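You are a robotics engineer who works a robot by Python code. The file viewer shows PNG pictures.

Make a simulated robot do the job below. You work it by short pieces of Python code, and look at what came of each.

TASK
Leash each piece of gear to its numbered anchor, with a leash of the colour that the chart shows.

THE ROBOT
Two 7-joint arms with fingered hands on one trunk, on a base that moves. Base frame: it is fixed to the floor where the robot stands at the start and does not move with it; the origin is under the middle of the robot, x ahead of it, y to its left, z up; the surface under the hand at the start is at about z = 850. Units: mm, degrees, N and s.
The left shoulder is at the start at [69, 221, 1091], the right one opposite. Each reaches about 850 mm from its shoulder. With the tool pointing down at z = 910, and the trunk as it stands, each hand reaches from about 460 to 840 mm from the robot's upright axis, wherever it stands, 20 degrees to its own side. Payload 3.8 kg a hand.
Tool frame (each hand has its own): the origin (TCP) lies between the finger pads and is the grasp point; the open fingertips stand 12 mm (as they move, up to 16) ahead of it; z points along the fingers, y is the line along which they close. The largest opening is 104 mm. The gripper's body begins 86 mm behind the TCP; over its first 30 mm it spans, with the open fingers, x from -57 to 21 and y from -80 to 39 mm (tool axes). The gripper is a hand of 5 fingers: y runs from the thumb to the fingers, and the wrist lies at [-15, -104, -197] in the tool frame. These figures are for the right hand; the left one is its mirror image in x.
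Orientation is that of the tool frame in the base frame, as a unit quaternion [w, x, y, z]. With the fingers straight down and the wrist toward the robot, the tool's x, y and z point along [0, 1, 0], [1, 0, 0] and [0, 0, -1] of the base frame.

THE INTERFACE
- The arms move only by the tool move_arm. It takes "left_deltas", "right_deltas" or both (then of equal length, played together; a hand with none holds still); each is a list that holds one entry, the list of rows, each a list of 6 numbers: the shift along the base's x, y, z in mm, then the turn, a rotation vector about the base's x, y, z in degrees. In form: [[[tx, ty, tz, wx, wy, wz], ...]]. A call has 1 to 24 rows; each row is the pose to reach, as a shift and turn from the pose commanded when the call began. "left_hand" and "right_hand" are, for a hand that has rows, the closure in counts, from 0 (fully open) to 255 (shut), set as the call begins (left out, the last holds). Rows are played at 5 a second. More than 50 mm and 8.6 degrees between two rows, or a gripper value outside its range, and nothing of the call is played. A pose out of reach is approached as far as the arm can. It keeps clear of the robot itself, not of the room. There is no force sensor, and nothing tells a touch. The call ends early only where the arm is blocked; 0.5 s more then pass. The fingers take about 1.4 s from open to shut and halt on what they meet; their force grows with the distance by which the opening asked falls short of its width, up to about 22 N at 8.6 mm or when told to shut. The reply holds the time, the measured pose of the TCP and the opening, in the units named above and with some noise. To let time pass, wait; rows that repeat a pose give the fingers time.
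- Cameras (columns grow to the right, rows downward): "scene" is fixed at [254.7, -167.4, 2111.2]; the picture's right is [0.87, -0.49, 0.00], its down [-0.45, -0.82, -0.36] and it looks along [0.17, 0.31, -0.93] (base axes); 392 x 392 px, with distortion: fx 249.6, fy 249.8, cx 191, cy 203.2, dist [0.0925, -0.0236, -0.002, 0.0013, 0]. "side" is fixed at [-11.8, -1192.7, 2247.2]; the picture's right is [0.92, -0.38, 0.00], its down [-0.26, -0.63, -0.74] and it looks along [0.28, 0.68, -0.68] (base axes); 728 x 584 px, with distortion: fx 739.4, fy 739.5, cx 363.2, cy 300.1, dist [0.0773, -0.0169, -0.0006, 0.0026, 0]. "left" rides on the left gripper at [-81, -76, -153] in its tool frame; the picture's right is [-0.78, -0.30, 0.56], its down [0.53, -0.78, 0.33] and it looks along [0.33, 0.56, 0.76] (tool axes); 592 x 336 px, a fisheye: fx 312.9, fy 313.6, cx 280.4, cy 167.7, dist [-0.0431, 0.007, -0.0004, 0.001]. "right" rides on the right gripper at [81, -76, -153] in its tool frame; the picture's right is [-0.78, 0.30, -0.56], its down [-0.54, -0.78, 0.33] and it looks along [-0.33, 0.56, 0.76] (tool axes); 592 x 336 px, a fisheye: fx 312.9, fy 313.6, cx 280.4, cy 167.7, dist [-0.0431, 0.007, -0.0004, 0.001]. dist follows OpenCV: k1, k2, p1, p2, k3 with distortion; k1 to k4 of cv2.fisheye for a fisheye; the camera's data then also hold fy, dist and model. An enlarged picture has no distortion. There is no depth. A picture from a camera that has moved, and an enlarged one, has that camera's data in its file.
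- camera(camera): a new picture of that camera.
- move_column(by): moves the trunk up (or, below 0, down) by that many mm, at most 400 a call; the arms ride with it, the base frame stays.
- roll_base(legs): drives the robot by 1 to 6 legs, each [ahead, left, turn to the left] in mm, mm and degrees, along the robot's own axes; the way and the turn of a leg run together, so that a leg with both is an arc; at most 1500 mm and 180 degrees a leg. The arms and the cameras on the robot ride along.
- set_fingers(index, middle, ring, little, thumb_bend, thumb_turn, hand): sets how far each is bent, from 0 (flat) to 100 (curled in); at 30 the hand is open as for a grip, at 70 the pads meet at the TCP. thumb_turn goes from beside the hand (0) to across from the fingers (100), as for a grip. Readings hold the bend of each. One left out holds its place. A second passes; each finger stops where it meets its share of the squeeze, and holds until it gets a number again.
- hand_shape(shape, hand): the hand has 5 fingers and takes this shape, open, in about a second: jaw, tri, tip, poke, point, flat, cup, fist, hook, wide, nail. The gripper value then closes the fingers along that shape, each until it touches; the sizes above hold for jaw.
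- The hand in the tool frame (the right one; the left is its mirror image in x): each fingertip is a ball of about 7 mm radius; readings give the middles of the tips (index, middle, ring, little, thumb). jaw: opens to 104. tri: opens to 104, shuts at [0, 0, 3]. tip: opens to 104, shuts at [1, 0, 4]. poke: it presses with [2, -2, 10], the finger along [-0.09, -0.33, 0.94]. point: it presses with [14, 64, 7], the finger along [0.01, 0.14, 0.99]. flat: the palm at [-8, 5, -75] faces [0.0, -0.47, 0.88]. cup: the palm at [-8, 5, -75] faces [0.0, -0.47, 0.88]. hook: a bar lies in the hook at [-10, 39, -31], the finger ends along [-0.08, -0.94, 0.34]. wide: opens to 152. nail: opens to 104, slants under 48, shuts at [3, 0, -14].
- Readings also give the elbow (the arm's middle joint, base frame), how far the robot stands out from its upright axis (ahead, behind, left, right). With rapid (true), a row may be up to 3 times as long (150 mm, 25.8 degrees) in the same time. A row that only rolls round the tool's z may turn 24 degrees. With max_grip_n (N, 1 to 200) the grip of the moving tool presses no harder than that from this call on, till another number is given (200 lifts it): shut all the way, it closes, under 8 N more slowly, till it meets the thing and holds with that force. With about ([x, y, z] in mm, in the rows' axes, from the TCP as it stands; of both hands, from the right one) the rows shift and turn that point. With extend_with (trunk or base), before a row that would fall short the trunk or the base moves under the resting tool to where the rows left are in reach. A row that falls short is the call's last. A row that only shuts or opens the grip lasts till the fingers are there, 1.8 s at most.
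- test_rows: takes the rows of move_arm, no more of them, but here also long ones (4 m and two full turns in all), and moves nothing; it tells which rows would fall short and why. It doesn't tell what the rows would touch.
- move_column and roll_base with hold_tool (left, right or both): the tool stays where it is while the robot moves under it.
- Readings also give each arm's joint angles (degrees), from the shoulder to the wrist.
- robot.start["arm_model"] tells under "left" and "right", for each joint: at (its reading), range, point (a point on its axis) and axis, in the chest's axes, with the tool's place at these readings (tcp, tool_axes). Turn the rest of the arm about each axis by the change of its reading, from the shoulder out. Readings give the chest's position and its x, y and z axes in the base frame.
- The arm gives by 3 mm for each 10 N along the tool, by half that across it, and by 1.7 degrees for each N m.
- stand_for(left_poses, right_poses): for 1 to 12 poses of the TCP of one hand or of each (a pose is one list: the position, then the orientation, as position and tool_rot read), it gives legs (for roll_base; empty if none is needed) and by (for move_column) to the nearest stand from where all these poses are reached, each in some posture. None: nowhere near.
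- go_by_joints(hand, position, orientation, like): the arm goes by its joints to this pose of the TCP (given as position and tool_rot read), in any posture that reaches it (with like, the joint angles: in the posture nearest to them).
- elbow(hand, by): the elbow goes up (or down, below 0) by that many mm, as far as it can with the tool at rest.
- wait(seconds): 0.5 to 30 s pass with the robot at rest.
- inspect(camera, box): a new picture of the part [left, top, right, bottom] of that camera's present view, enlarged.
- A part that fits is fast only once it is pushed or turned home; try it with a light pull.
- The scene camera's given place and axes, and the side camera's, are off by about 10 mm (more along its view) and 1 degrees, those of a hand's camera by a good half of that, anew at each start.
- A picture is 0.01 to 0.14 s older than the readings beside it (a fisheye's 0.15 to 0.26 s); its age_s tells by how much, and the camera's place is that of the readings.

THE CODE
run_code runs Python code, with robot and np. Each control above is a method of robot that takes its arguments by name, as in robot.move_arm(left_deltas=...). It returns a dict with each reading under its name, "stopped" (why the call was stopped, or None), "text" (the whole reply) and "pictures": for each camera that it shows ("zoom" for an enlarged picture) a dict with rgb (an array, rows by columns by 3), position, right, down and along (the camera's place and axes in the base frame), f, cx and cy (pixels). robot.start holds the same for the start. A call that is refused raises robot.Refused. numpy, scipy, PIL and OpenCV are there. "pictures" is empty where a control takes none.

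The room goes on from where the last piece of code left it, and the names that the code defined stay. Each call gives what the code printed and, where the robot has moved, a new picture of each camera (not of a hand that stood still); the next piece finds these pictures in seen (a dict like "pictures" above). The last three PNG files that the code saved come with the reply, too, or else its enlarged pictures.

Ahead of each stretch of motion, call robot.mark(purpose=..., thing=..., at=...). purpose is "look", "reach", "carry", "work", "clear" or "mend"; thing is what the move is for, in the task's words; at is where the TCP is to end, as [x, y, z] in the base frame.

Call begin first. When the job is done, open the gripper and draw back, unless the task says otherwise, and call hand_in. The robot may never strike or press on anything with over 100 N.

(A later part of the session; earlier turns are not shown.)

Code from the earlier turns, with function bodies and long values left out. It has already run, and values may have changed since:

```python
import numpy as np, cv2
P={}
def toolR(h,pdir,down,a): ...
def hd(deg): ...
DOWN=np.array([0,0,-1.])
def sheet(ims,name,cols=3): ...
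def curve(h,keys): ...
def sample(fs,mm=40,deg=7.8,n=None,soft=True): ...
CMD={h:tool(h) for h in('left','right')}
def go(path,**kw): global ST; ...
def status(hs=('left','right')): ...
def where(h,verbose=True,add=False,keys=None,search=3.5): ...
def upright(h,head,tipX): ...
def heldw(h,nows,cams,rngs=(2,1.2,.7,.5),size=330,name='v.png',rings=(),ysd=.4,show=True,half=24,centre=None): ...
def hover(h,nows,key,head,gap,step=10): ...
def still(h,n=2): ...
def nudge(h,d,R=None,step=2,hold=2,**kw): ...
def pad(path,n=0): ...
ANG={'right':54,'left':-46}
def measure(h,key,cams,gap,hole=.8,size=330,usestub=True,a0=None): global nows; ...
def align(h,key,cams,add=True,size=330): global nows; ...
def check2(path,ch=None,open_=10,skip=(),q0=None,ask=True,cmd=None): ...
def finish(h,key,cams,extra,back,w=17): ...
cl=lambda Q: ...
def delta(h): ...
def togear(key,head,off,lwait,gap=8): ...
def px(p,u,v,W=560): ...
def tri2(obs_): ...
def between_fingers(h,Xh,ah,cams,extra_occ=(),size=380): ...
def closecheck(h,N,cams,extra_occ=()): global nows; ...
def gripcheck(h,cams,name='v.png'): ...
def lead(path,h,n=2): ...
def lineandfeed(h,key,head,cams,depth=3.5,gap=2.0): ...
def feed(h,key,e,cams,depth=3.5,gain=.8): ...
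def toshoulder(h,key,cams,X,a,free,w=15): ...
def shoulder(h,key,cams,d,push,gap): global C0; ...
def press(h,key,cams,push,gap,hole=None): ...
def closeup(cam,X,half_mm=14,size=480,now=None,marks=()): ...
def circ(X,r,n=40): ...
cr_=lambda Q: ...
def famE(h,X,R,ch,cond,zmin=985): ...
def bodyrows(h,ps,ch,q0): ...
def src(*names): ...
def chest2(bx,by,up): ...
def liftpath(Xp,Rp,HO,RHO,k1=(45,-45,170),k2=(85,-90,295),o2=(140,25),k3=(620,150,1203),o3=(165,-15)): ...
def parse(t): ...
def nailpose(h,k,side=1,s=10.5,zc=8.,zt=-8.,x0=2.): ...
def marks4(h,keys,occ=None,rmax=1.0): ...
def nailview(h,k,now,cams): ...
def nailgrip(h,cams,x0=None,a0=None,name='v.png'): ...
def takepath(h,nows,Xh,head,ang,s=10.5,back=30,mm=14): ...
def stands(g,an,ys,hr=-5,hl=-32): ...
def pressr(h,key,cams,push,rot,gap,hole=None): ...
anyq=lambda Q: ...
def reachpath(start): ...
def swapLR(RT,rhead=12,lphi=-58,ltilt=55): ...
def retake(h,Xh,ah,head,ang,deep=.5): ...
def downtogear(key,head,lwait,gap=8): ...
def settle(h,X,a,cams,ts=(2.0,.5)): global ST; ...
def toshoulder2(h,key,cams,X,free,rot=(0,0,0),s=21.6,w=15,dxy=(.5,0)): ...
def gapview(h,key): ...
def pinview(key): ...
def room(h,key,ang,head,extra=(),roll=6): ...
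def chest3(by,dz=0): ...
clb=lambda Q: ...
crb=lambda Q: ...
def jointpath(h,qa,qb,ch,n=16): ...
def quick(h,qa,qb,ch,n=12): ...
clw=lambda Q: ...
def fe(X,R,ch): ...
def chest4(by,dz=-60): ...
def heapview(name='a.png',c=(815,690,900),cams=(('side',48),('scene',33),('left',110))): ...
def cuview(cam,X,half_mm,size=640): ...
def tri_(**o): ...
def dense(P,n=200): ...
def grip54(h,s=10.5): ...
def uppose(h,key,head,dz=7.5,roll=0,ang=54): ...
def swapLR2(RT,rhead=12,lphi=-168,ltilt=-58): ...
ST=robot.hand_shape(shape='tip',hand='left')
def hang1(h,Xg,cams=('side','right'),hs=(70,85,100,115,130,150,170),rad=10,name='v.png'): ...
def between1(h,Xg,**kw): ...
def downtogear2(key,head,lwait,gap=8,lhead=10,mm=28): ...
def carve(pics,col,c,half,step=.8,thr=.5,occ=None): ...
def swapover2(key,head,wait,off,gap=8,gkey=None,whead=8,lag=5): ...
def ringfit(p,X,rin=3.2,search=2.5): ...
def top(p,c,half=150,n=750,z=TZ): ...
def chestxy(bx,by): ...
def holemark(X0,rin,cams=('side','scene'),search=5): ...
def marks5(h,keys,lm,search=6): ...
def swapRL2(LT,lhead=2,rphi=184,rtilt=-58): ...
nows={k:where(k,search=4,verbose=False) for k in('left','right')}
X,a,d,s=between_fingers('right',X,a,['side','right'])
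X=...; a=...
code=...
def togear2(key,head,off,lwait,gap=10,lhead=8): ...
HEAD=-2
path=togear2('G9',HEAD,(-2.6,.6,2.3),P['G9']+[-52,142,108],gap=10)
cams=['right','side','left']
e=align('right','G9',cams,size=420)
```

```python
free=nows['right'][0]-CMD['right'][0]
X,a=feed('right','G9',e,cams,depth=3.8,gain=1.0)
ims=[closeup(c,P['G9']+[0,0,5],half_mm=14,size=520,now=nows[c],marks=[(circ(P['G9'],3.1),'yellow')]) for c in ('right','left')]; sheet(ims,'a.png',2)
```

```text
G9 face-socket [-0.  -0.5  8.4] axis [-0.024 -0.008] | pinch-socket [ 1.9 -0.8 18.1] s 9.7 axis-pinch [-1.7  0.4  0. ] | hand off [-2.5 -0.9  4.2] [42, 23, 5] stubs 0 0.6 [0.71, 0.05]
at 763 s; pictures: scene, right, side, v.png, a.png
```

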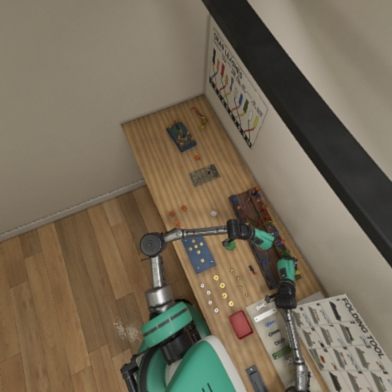

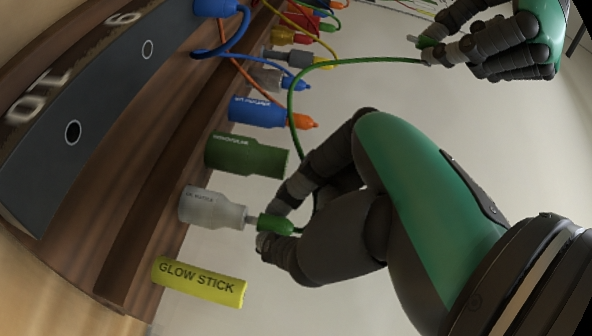

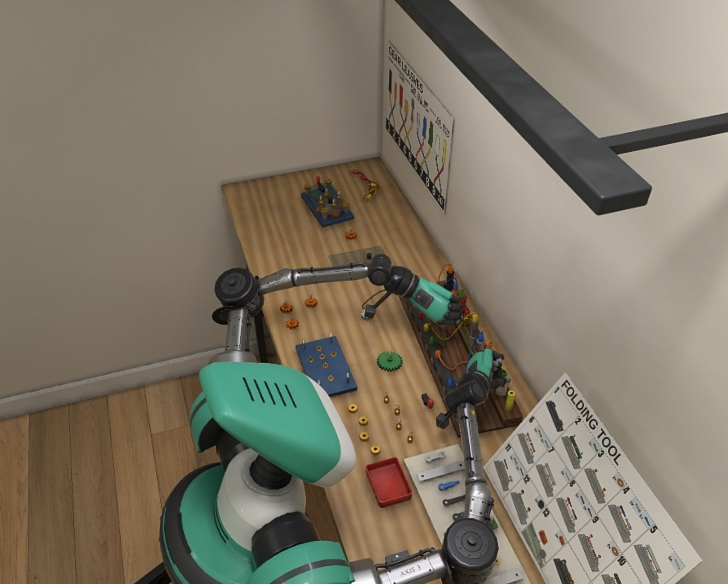

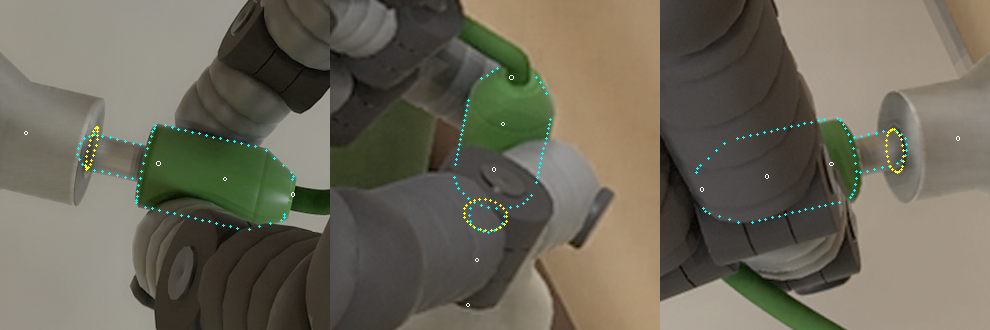

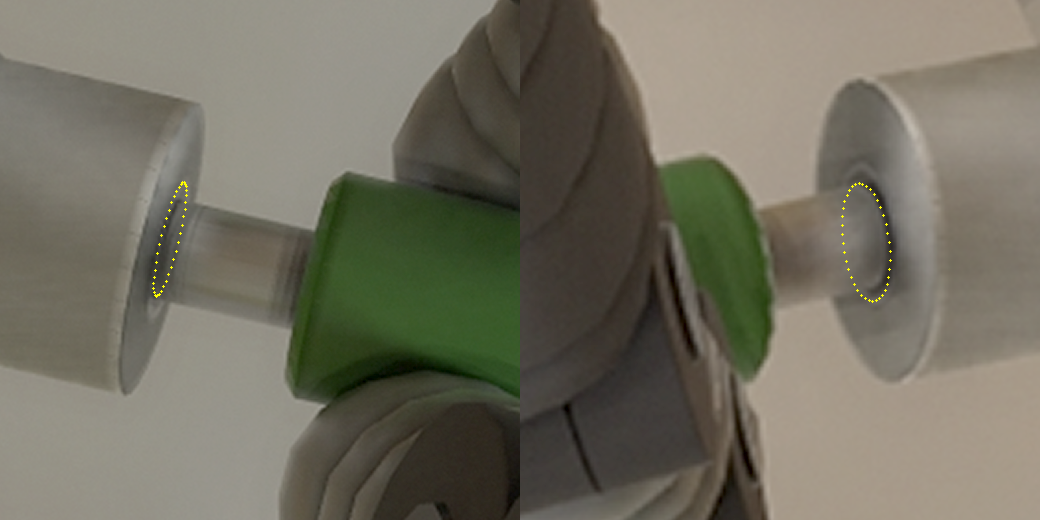

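```python
X,a=toshoulder2('right','G9',cams,X,free,rot=hd(HEAD)*4+hd(HEAD+90)*3,s=21.2,dxy=(0,0)); print(ST['right_fingertips'][::4])
```

```text
up [-1.9  0.2 12.3]
G9 face-socket [ 0.4 -0.   8. ] axis [-0.052 -0.019] | pinch-socket [-0.2 -0.7 30.3] s 22.2 axis-pinch [ 1.8  1.1 -0.1] | hand off [-2.7 -1.   3.3] [55, 17, 47] stubs 1 0.59 [0.85, 0.03]
[[0.4, 15.3, 4.1], [0.3, -16.3, 2.4]]
at 766 s; pictures: scene, right, side, v.png
```

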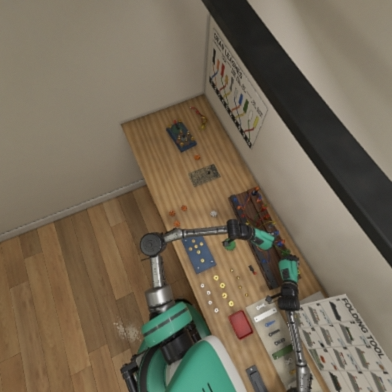

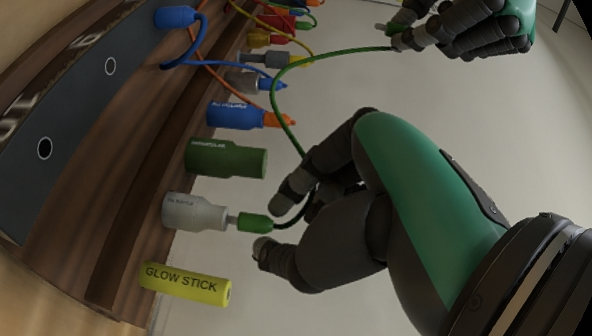

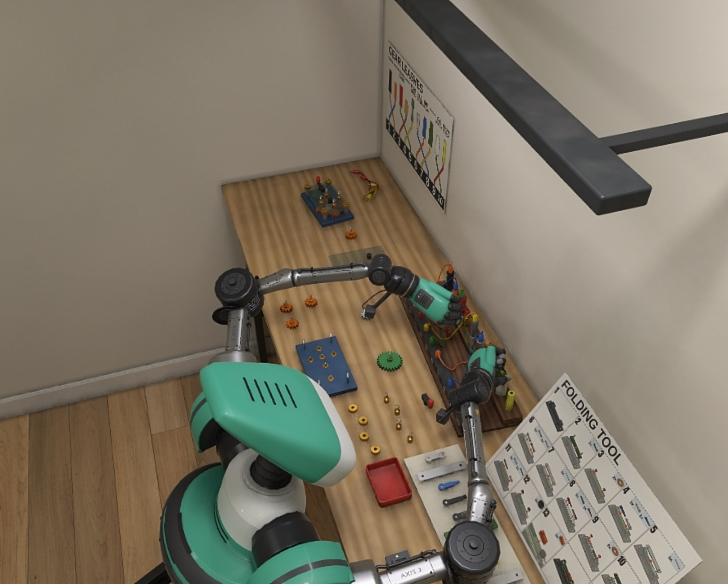

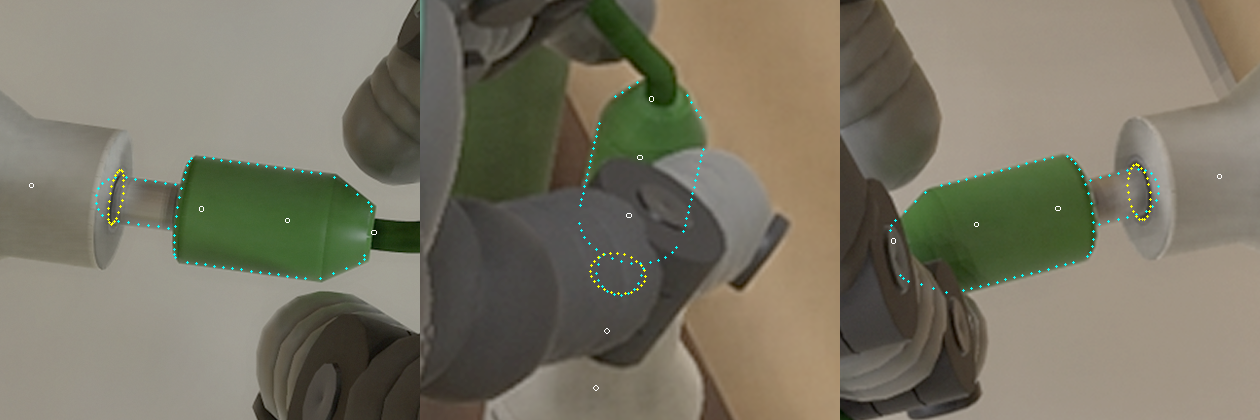

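```python
nudge('right',np.array([1.5,1.0,-1.1]),hold=2)
X,a=measure('right','G9',cams,8.0,hole=2.5,size=420,a0=a); s=np.dot(X-measure.m,a)
if np.linalg.norm((X-s*a-measure.m)[:2])<1.1 and 20<s<22:
    go({'right':still('right',1)},right_hand=255,max_grip_n=10); C0=CMD['right'][0].copy()
    X,a=measure('right','G9',cams,8.0,hole=2.5,size=420,a0=a); print(ST['right_fingertips'][::4],ST['right_grip_width'])
```

```text
G9 face-socket [ 0.5 -0.1  8. ] axis [-0.046 -0.024] | pinch-socket [ 1.9  0.  29.3] s 21.3 axis-pinch [-0.4  0.4  0. ] | hand off [-2.1 -1.3  3.4] [55, 18, 46] stubs 1 0.55 [0.32, 0.03]
G9 face-socket [ 0.7 -0.5  7.9] axis [-0.035 -0.013] | pinch-socket [ 1.5  0.3 29.9] s 22.0 axis-pinch [-0.  -0.6  0. ] | hand off [-2.5 -1.   4. ] [42, 2, 42] stubs 1 0.6 [2.57, 0.02]
[[1.6, 8.5, 4.8], [-1.3, -11.3, 3.3]] 1.7
at 768 s; pictures: scene, right, side, v.png
```

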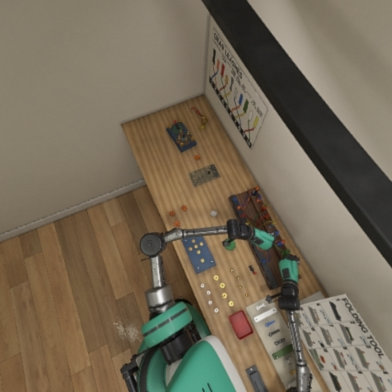

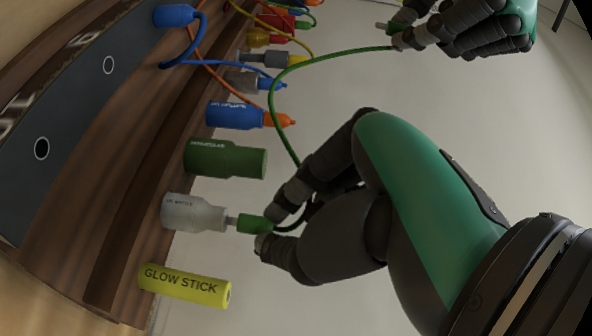

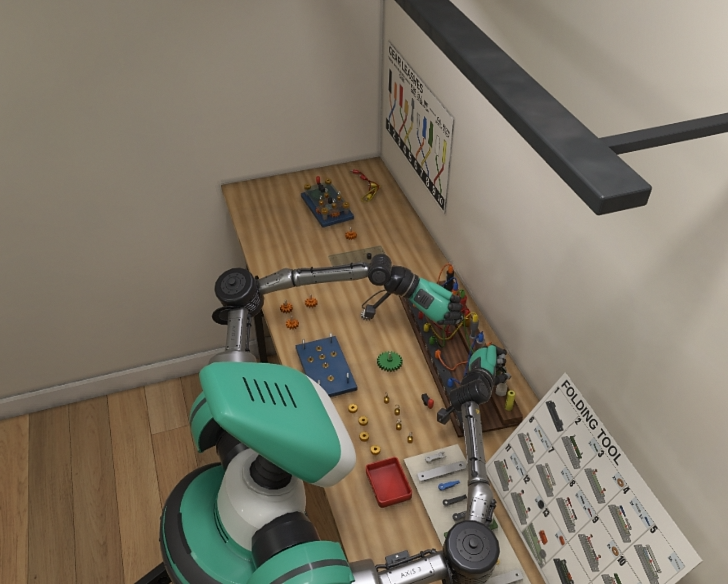

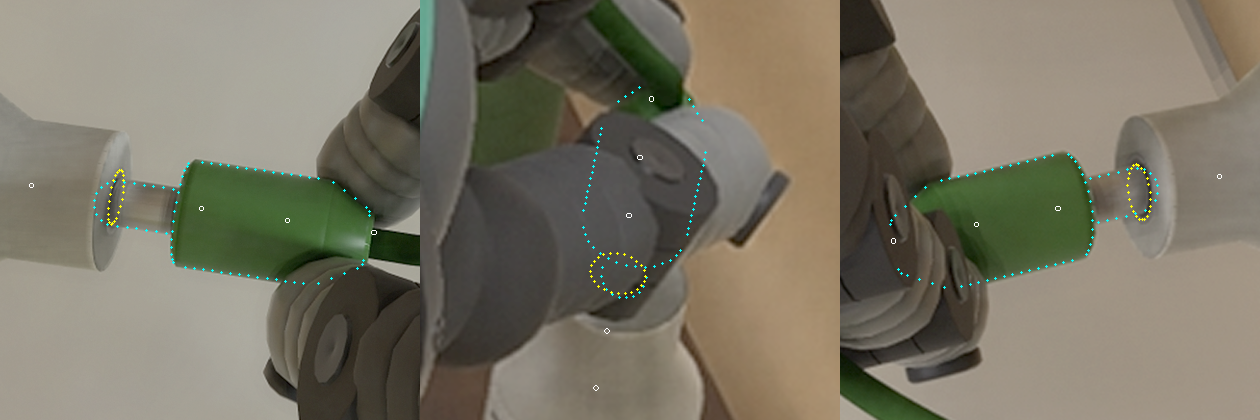

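```python
X,a=pressr('right','G9',cams,(-.6,-.4,-5),(0,0,0),6.5)
```

```text
G9 face-socket [ 0.  -0.3  5.9] axis [-0.039 -0.05 ] | pinch-socket [ 0.2  0.8 27.7] s 21.8 axis-pinch [ 0.7  0.  -0. ] | hand off [-3.2 -0.1  6.8] [41, 0, 39] stubs 0 0.41 [2.79, 0.02]
[[1.6, 8.5, 4.8], [-2.3, -8.6, 2.4]] 0.2 [-0.6 -0.4 -5. ]
at 769 s; pictures: scene, side, v.png
```

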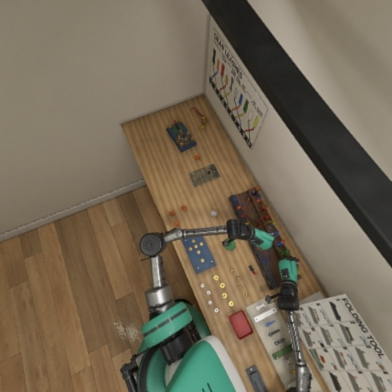

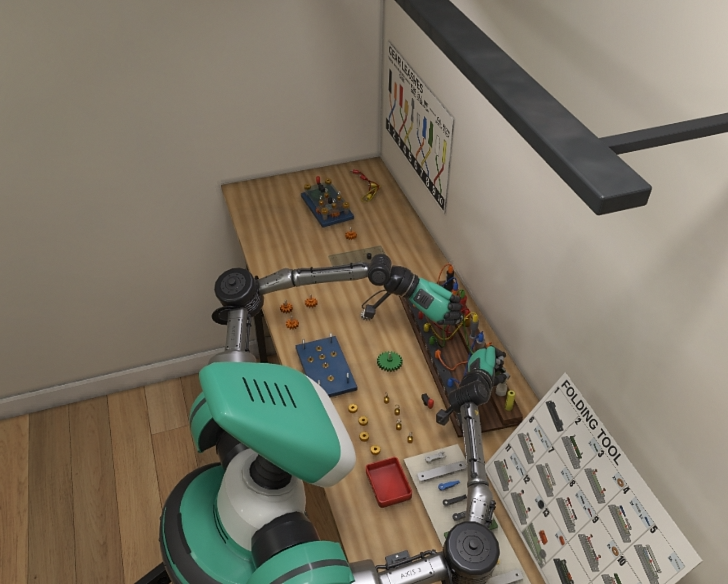

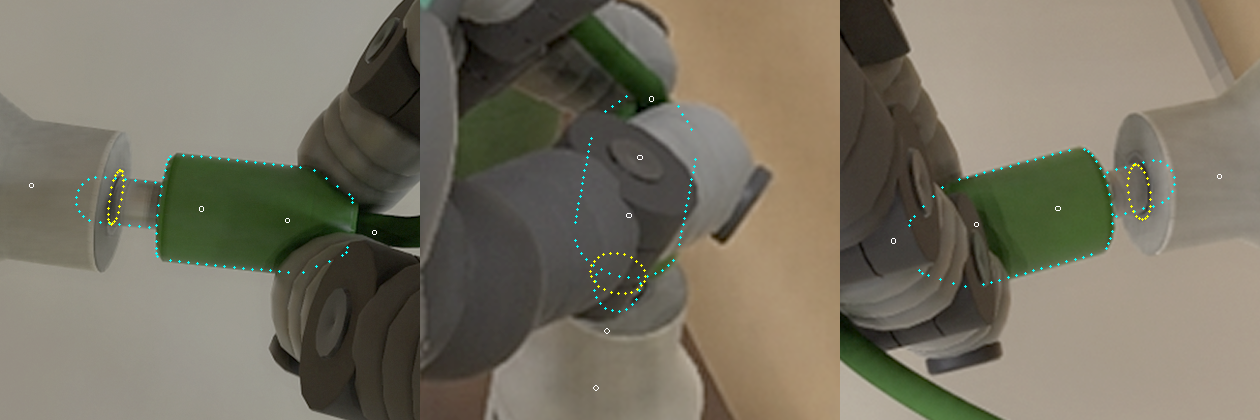

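```python
X,a=pressr('right','G9',cams,(-.3,-1.7,-5),(0,0,0),3.5)
```

```text
G9 face-socket [-0.3 -0.7  3.9] axis [ 0.018 -0.051] | pinch-socket [-1.8 -0.1 25.2] s 21.3 axis-pinch [ 1.1  0.5 -0. ] | hand off [-4.9  0.7  9.3] [40, 0, 38] stubs 0 0.44 [2.86, -0.02]
[[1.2, 9.2, 4.8], [-2.9, -9.3, 1.2]] 0.2 [ -0.9  -2.1 -10. ]
at 770 s; pictures: scene, side, v.png
```

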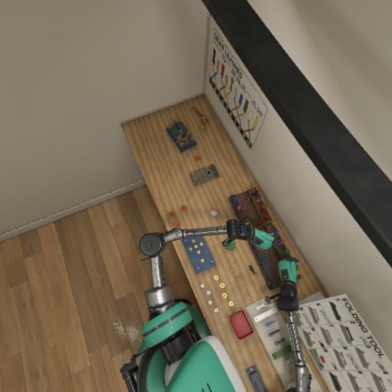

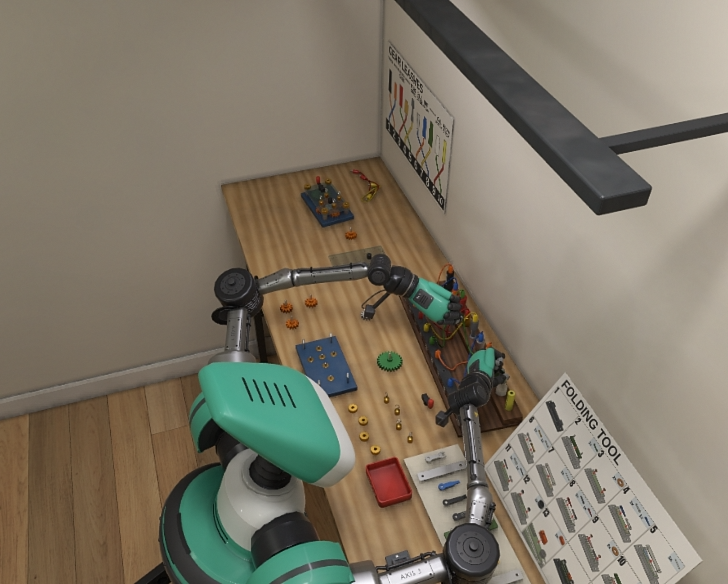

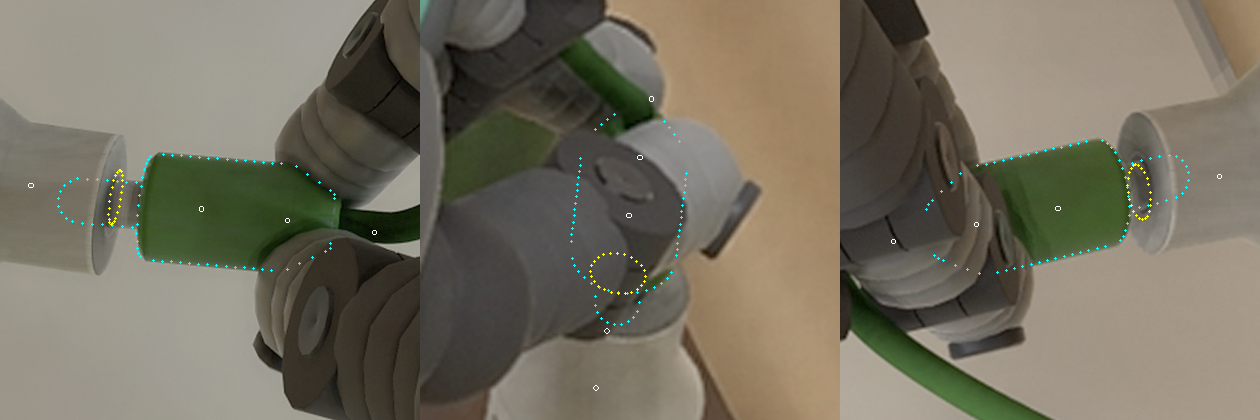

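```python
X,a=pressr('right','G9',cams,(1.0,-1.7,-4.5),(0,0,0),1.5); gapview('right','G9')
```

```text
G9 face-socket [-0.2 -1.3  0. ] axis [0.    0.009] | pinch-socket [-1.  -2.  21.4] s 21.4 axis-pinch [0.8 0.5 0. ] | hand off [-5.   0.5 10. ] [41, 1, 39] stubs 0 0.45 [2.86, 0.02]
[[1.2, 9.2, 4.8], [-2.3, -9.0, 2.4]] 0.2 [  0.1  -3.8 -14.5]
at 771 s; pictures: scene, right, side, v.png, a.png
```

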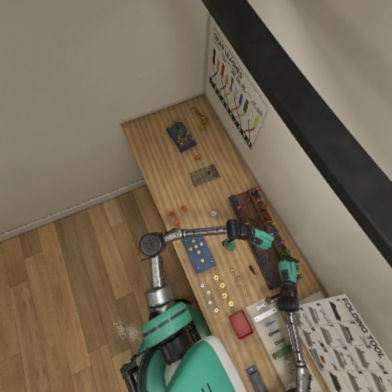

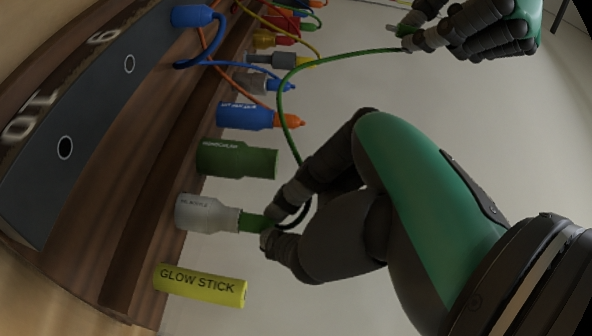

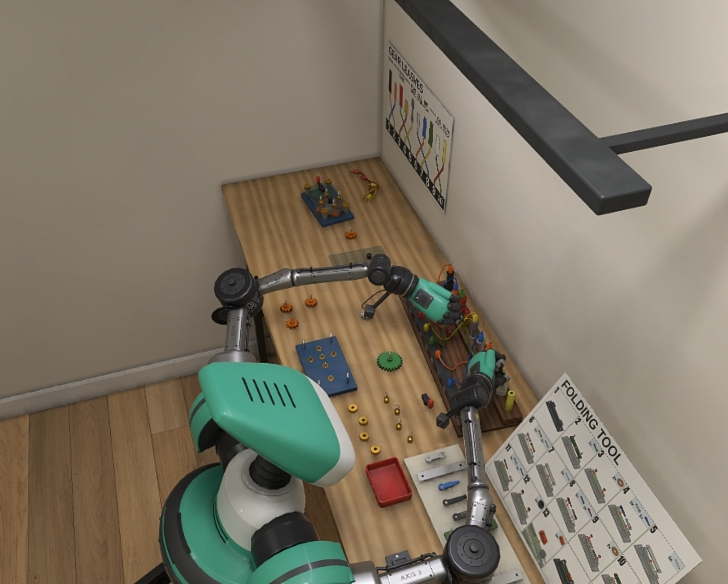

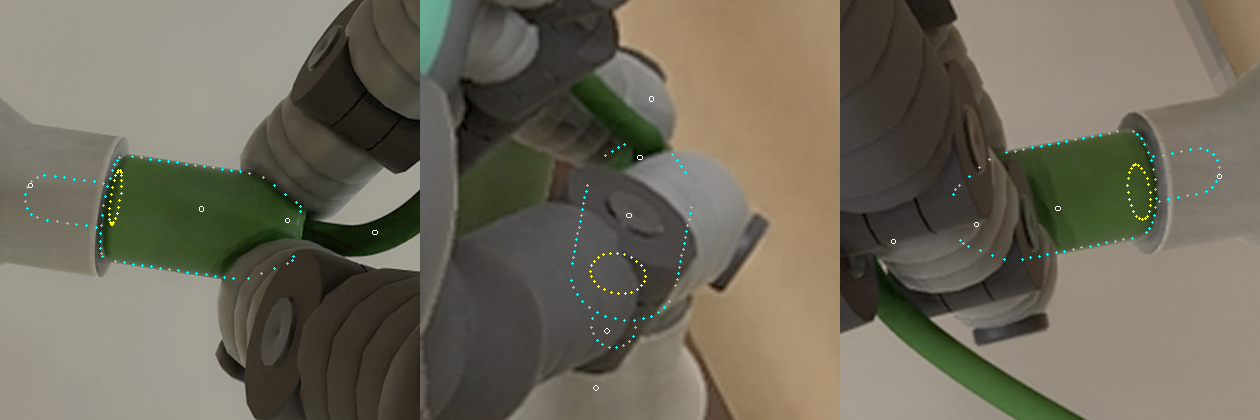

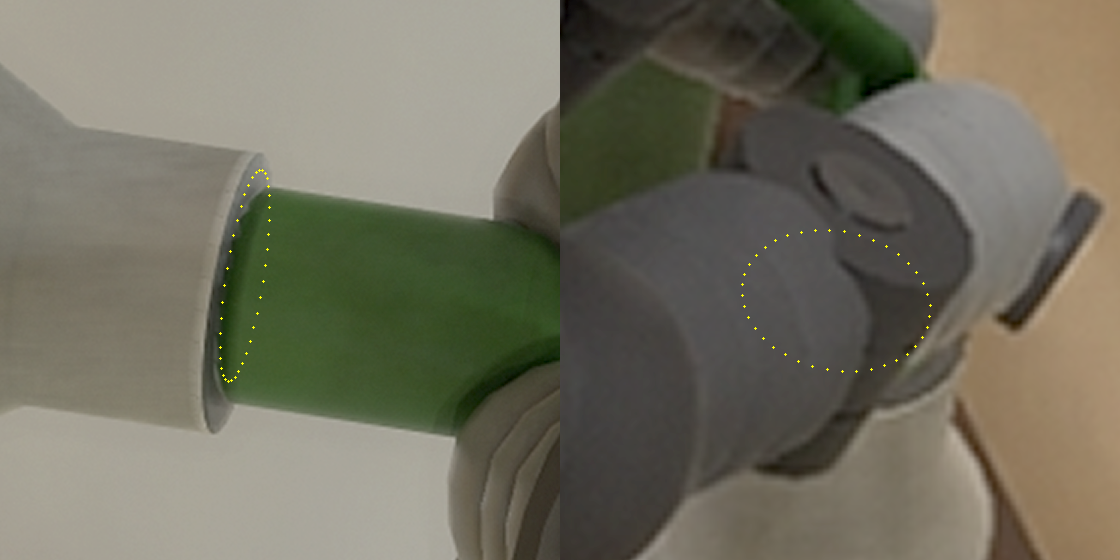

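```python
X,a=finish('right','G9',cams,1.2,(-1.6,2.6,7.6),w=18); gapview('right','G9')
code='''
def swapover3(key,head,wait,off,first,gap=10,gkey=None,whead=8,lag=5):
    """the right hand leaves the gear by the points first, for its waiting place; the left (mirrored grip) takes its plug over the anchor"""
    Xr,Rr=CMD['right']; Rw=toolR('right',DOWN,hd(whead),54); wait=np.array(wait,float)
    mid=np.array([Xr[0]-115,(Xr[1]*.68+wait[1]*.32),max(Xr[2]+55,1000)])
    pr=sample({'right':curve('right',[(0,Xr,Rr),(.1,Xr+first[0],Rr),(.28,Xr+first[1],Rr),(.6,mid,Rr),(1,wait,Rw)])},mm=28)['right']
    Xt,Rt=upright('left',head,P[key]+[0,0,gap]); Xc=Xt-np.array(off); L0=CMD['left'][0]
    pl=sample({'left':curve('left',[(0,*CMD['left'],-170),(.45,(L0+Xc)/2+[-14,-15,42],Rt),(.78,Xc+[0,6,55],Rt),(1,Xc,Rt)])},mm=26)['left']
    path=pad({'right':pr,'left':[CMD['left']]*max(0,len(pr)-lag)+pl},2); check2(path,open_=4,skip=('p'+gkey,gkey))
    print([round(np.linalg.norm(a[0]-P[gkey]-[0,0,10])) for a in path['left']])
    return path
'''
open('lib40.py','w').write(code); exec(code)
X2,a2=heldw('left',nows,['left','right'],show=False); print(delta('left'))
path=swapover3('A10',14,np.array([558,-480,990.]),(-3.5,2.5,.5),([-14,0,8],[-48,0,26]),gkey='G9')
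```

```text
G9 face-socket [ 0.2 -0.4 -0.6] axis [ 0.012 -0.004] | pinch-socket [-0.2 -2.1 22.1] s 22.8 axis-pinch [ 0.1  1.7 -0. ] | hand off [-2.6 -2.2  3.1] [49, 24, 46] stubs 0 0.72 [2.22, -0.13]
left plug: face [-9.65 -0.11  8.61] s 9.5 axis at [-2.1  0.5  2.9] angle 52.8 skew -3.5 | n [63, 29] rms 0.88 sd [0.05 0.03 0.04] bias [-0.01 -0.01]
-1.6
right 21 rows; margin 12 at 12 err 0.0 step 10 end q [109, 67, -72, 132, 85, -45, -45] elbow [269.0, -882.0, 1031.0] clear ((19.2, 'G10', 'thumbIP'), 0) body 106
left 21 rows; margin 16 at 18 err 0.0 step 14 end q [-35, 123, 54, 128, 39, -35, 14] elbow [283.0, 52.0, 1111.0] clear ((31.1, 'bar', 'thumbIP'), 18) body 146
between arms ((63.3, 'indexPIP', 'MCPs'), 1)
robot: every row is in reach
[180, 180, 180, 180, 180, 180, 180, 180, 173, 160, 149, 140, 133, 128, 126, 124, 119, 118, 120, 120, 120]
at 774 s; pictures: scene, right, side, v.png, a.png
```

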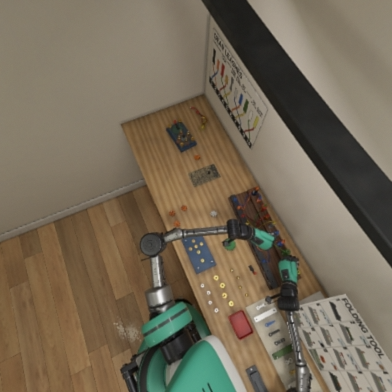

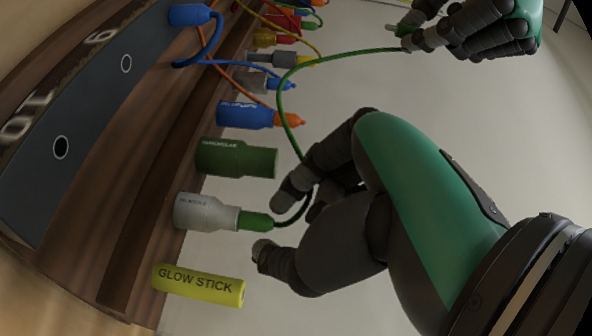

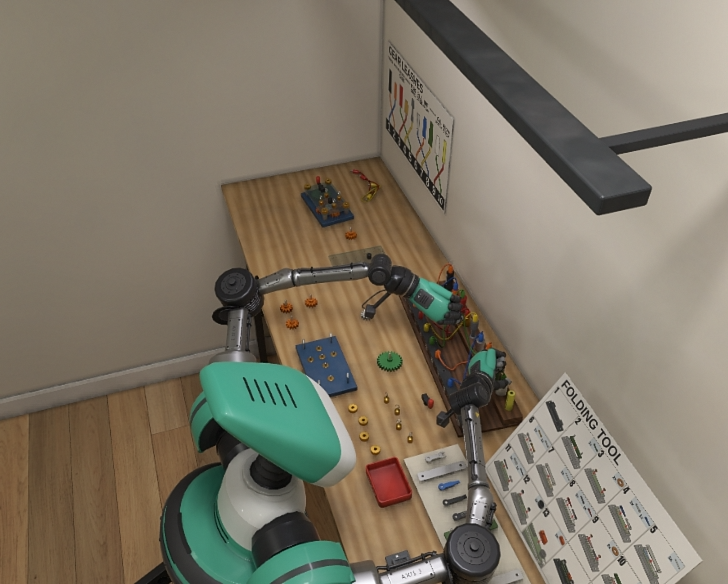

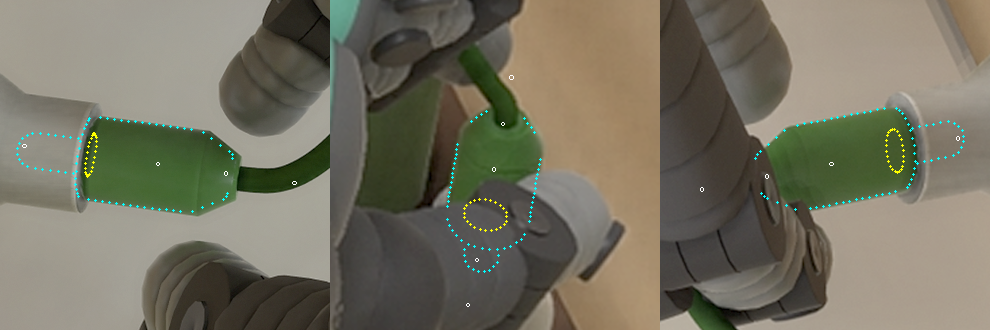

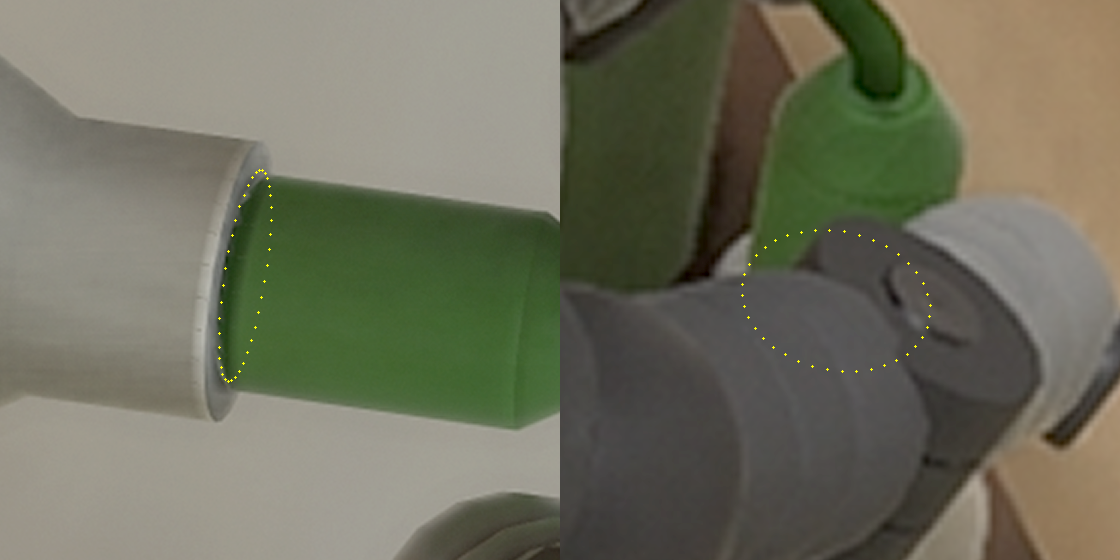

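```python
robot.mark(purpose='carry',thing='green leash plug to anchor 10',at=path['left'][-1][0].round(0).tolist())
go(path); status(); cams=['left','right']; HEAD=14; ANG['left']=53.5
e=align('left','A10',cams,size=480)
```

```text
left cmd [ 628.7 -284.2  911.6] read off [0.4 0.5 2.7] [-0.   0.3 -0.1] cam off [-0.7  1.6  0.2] [ 0.   0.2 -0.2] w 4.7 q [-36, 123, 55, 128, 40, -35, 13] elbow [284, 55, 1111]
right cmd [ 558. -480.  990.] read off [-3.2 -0.5  3.9] [-0.6 -0.3 -0.7] cam off [-2.4  0.1  3.1] [-0.4 -0.2 -0.7] w 19.4 q [109, 68, -71, 132, 84, -46, -44] elbow [269, -877, 1033]
left located: off command [-0.7  1.9 -0.1] [ 0.02  0.25 -0.12] | camera place moved by [-0.04  0.3  -0.24  0.01  0.07  0.04] | marks 2 [0.04 0.07]
left plug s 10.9 axis at [-1.2  0.4  1.8] angle 53.5 skew -3.6 [62, 34] 0.61 [1.93, 0.05] | tip-socket [ 2.08 -0.56  9.46] [-0.017 -0.002]
at 778 s; pictures: scene, right, left, side, v.png
```

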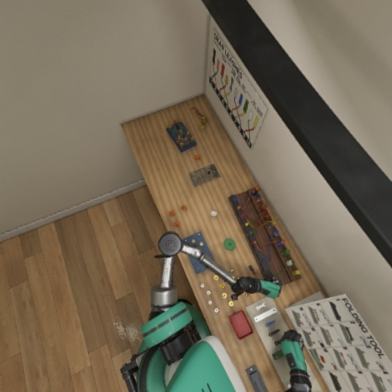

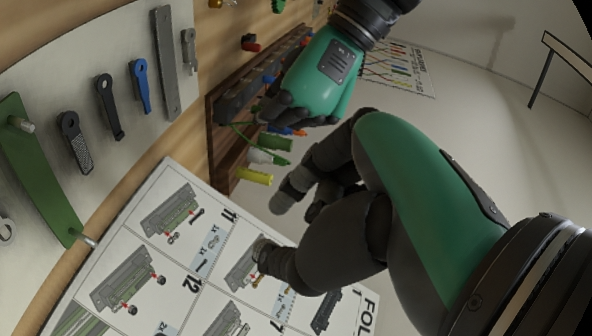

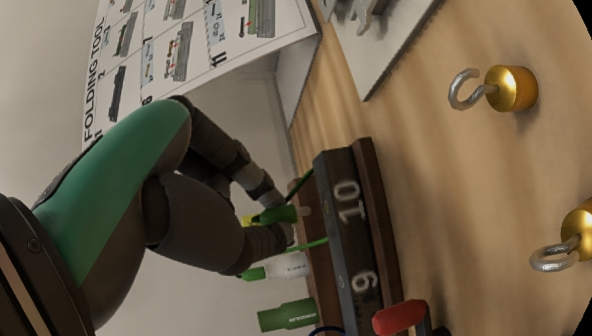

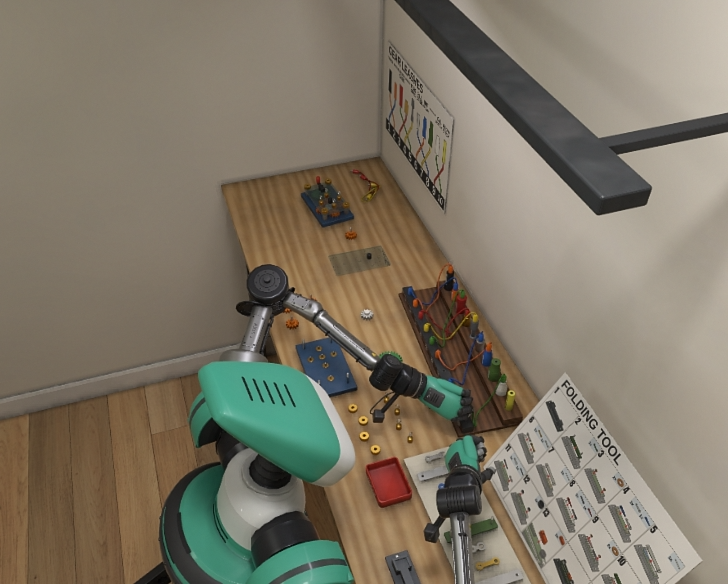

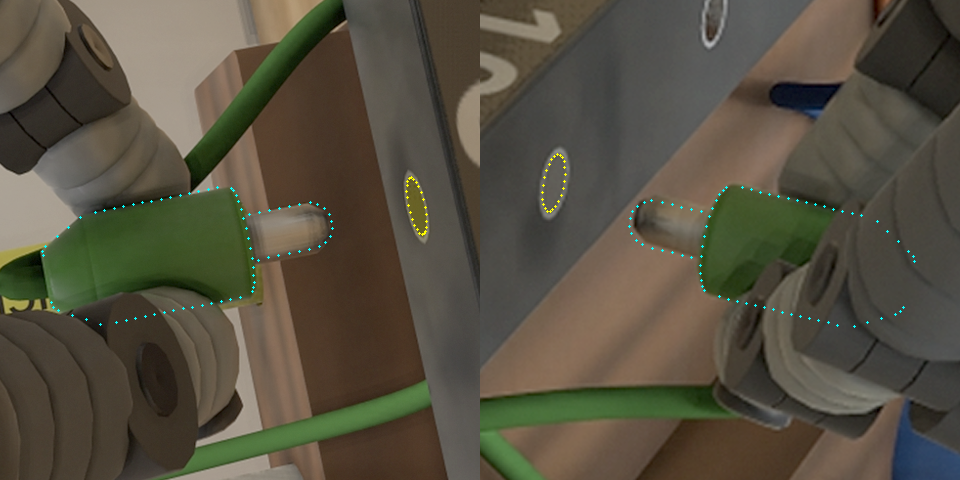

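```python
hover('left',nows,'A10',HEAD,2.8,step=6)
e=align('left','A10',cams,size=480)
```

```text
left located: off command [-3.2  1.9 -0.8] [-0.16  0.03 -0.23] | camera place moved by [-0.03  0.02 -0.8  -0.03  0.1  -0.02] | marks 2 [0.07 0.02]
left plug s 10.9 axis at [-0.6  0.8  2.6] angle 54.9 skew -5.0 [64, 44] 0.7 [-1.44, 0.09] | tip-socket [-1.98  0.1   2.12] [-0.026  0.013]
at 780 s; pictures: scene, left, side, v.png
```

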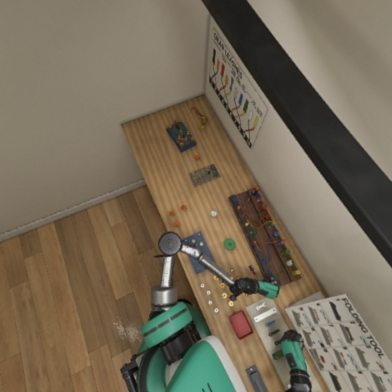

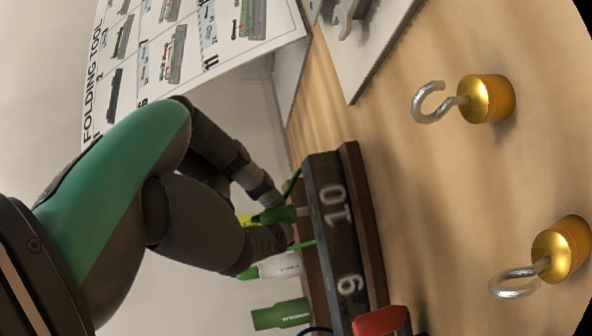

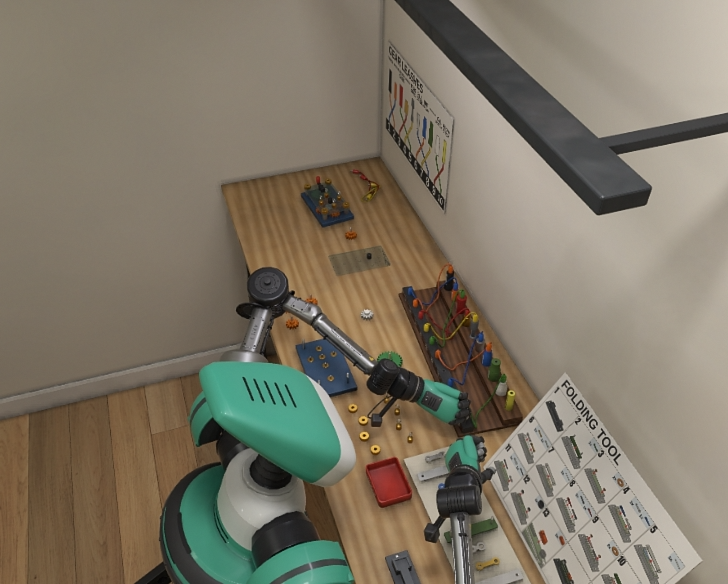

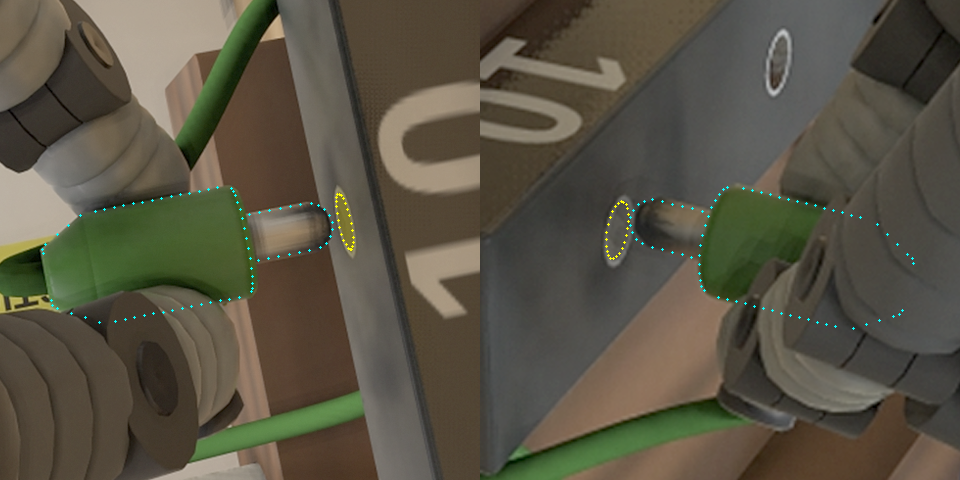

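```python
nudge('left',np.array([1.6,-.1,-1.0]),hold=2)
e=align('left','A10',cams,size=480,add=False)
```

```text
left located: off command [-3.4  1.5 -1.6] [-0.14  0.02 -0.31] | camera place moved by [-0.49  1.02 -1.73 -0.07  0.12  0.04] | marks 1 [0.08]
left plug s 11.0 axis at [-0.7  0.7  2.5] angle 54.8 skew -4.8 [62, 46] 0.69 [0.26, 0.08] | tip-socket [-0.7  -0.37  0.15] [-0.023  0.01 ]
at 780 s; pictures: scene, side, v.png
```

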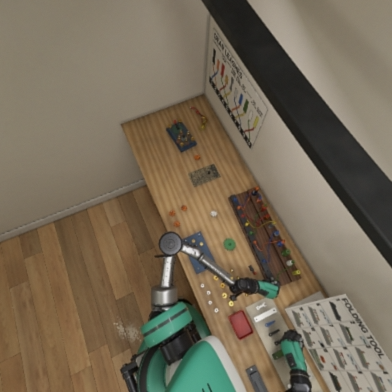

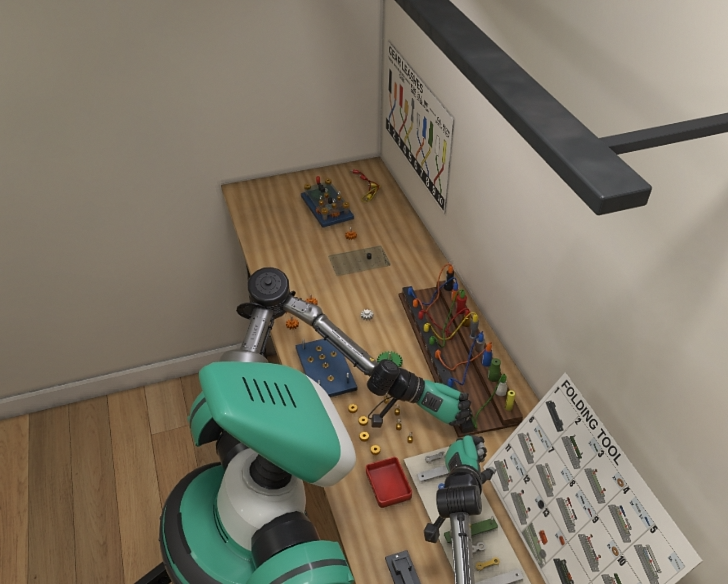

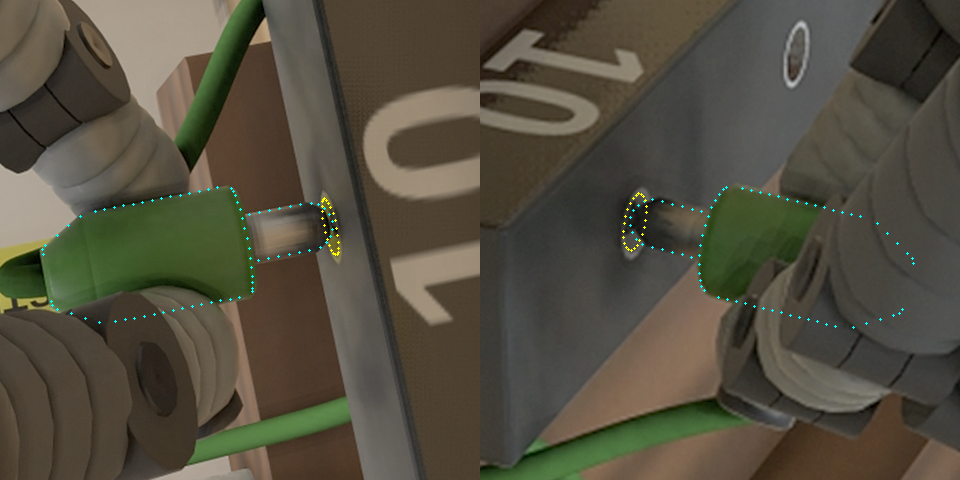

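```python
free=nows['left'][0]-CMD['left'][0]+[0,0,.5]
X,a=feed('left','A10',np.array([-.5,-.3,.2]),cams,depth=3.9,gain=1.0)
ims=[closeup(c,P['A10']+[0,0,5],half_mm=14,size=520,now=nows[c],marks=[(circ(P['A10'],3.1),'yellow')]) for c in cams]; sheet(ims,'a.png',2)
```

```text
A10 face-socket [ 0.3 -0.2  7.9] axis [0.031 0.03 ] | pinch-socket [ 1.8 -0.1 18.2] s 10.2 axis-pinch [-1.7 -0.4 -0.1] | hand off [-3.   1.4 -0.6] [42, 24] stubs 0 0.58 [-0.93, 0.03]
at 782 s; pictures: scene, left, side, v.png, a.png
```

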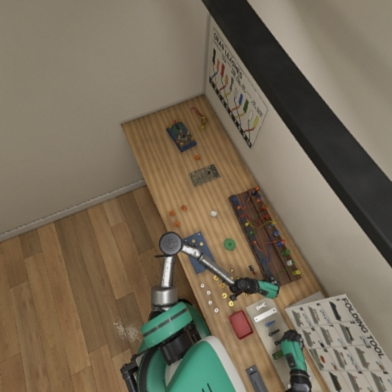

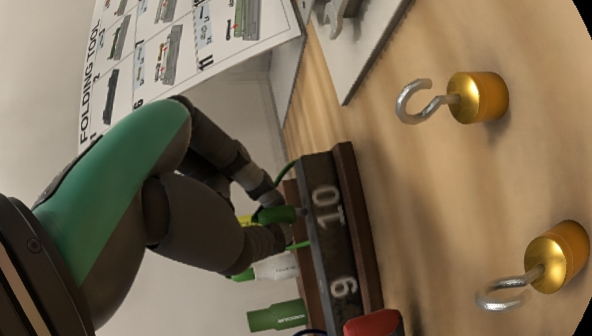

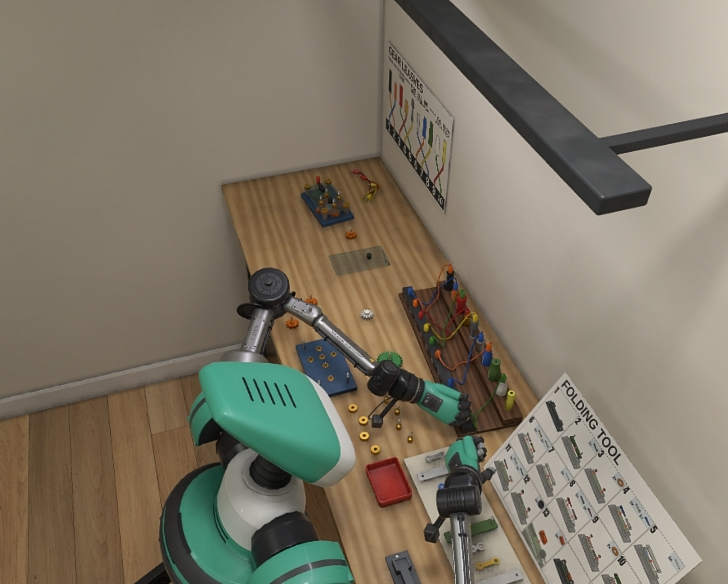

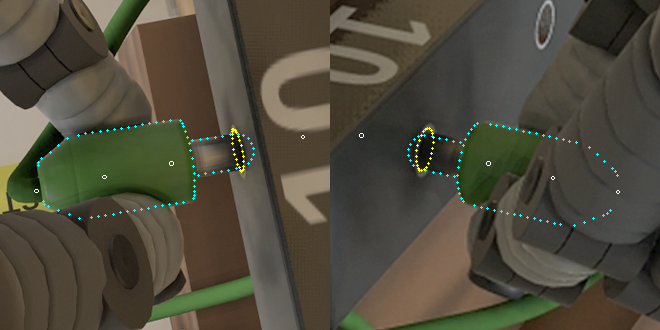

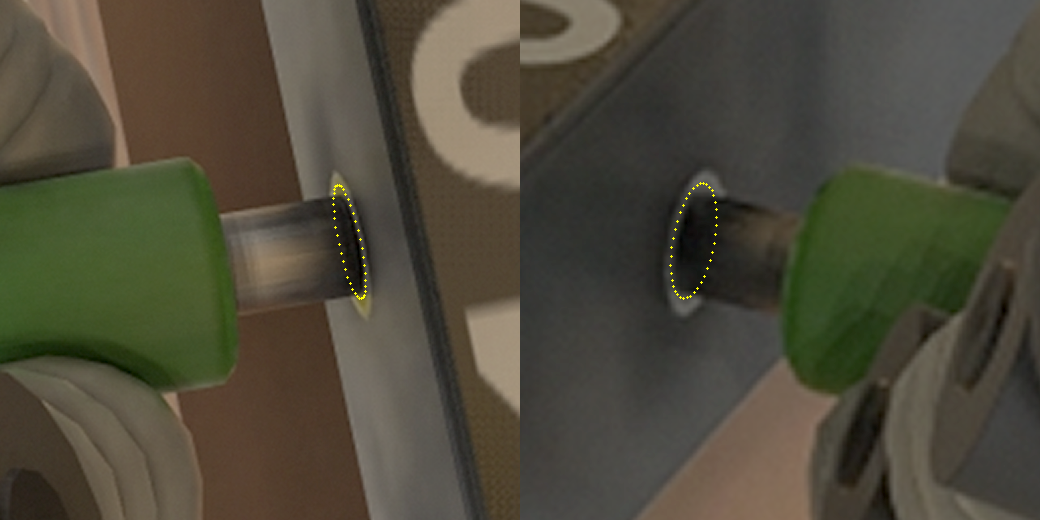

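```python
X,a=toshoulder2('left','A10',cams,X,free,rot=-hd(HEAD)*4.5+hd(HEAD+90)*1.5,dxy=(.3,0),s=20.4); print(ST['left_fingertips'][::4])
```

```text
up [-1.   0.   9.9]
A10 face-socket [0.2 0.3 7.8] axis [ 0.02 -0.  ] | pinch-socket [ 0.8 -0.1 28.8] s 20.9 axis-pinch [-1.   0.4 -0. ] | hand off [-2.9  1.4 -0.6] [55, 55] stubs 0 0.62 [-1.57, 0.04]
[[-1.1, 14.6, 3.9], [0.5, -15.7, 3.1]]
at 785 s; pictures: scene, left, side, v.png
```

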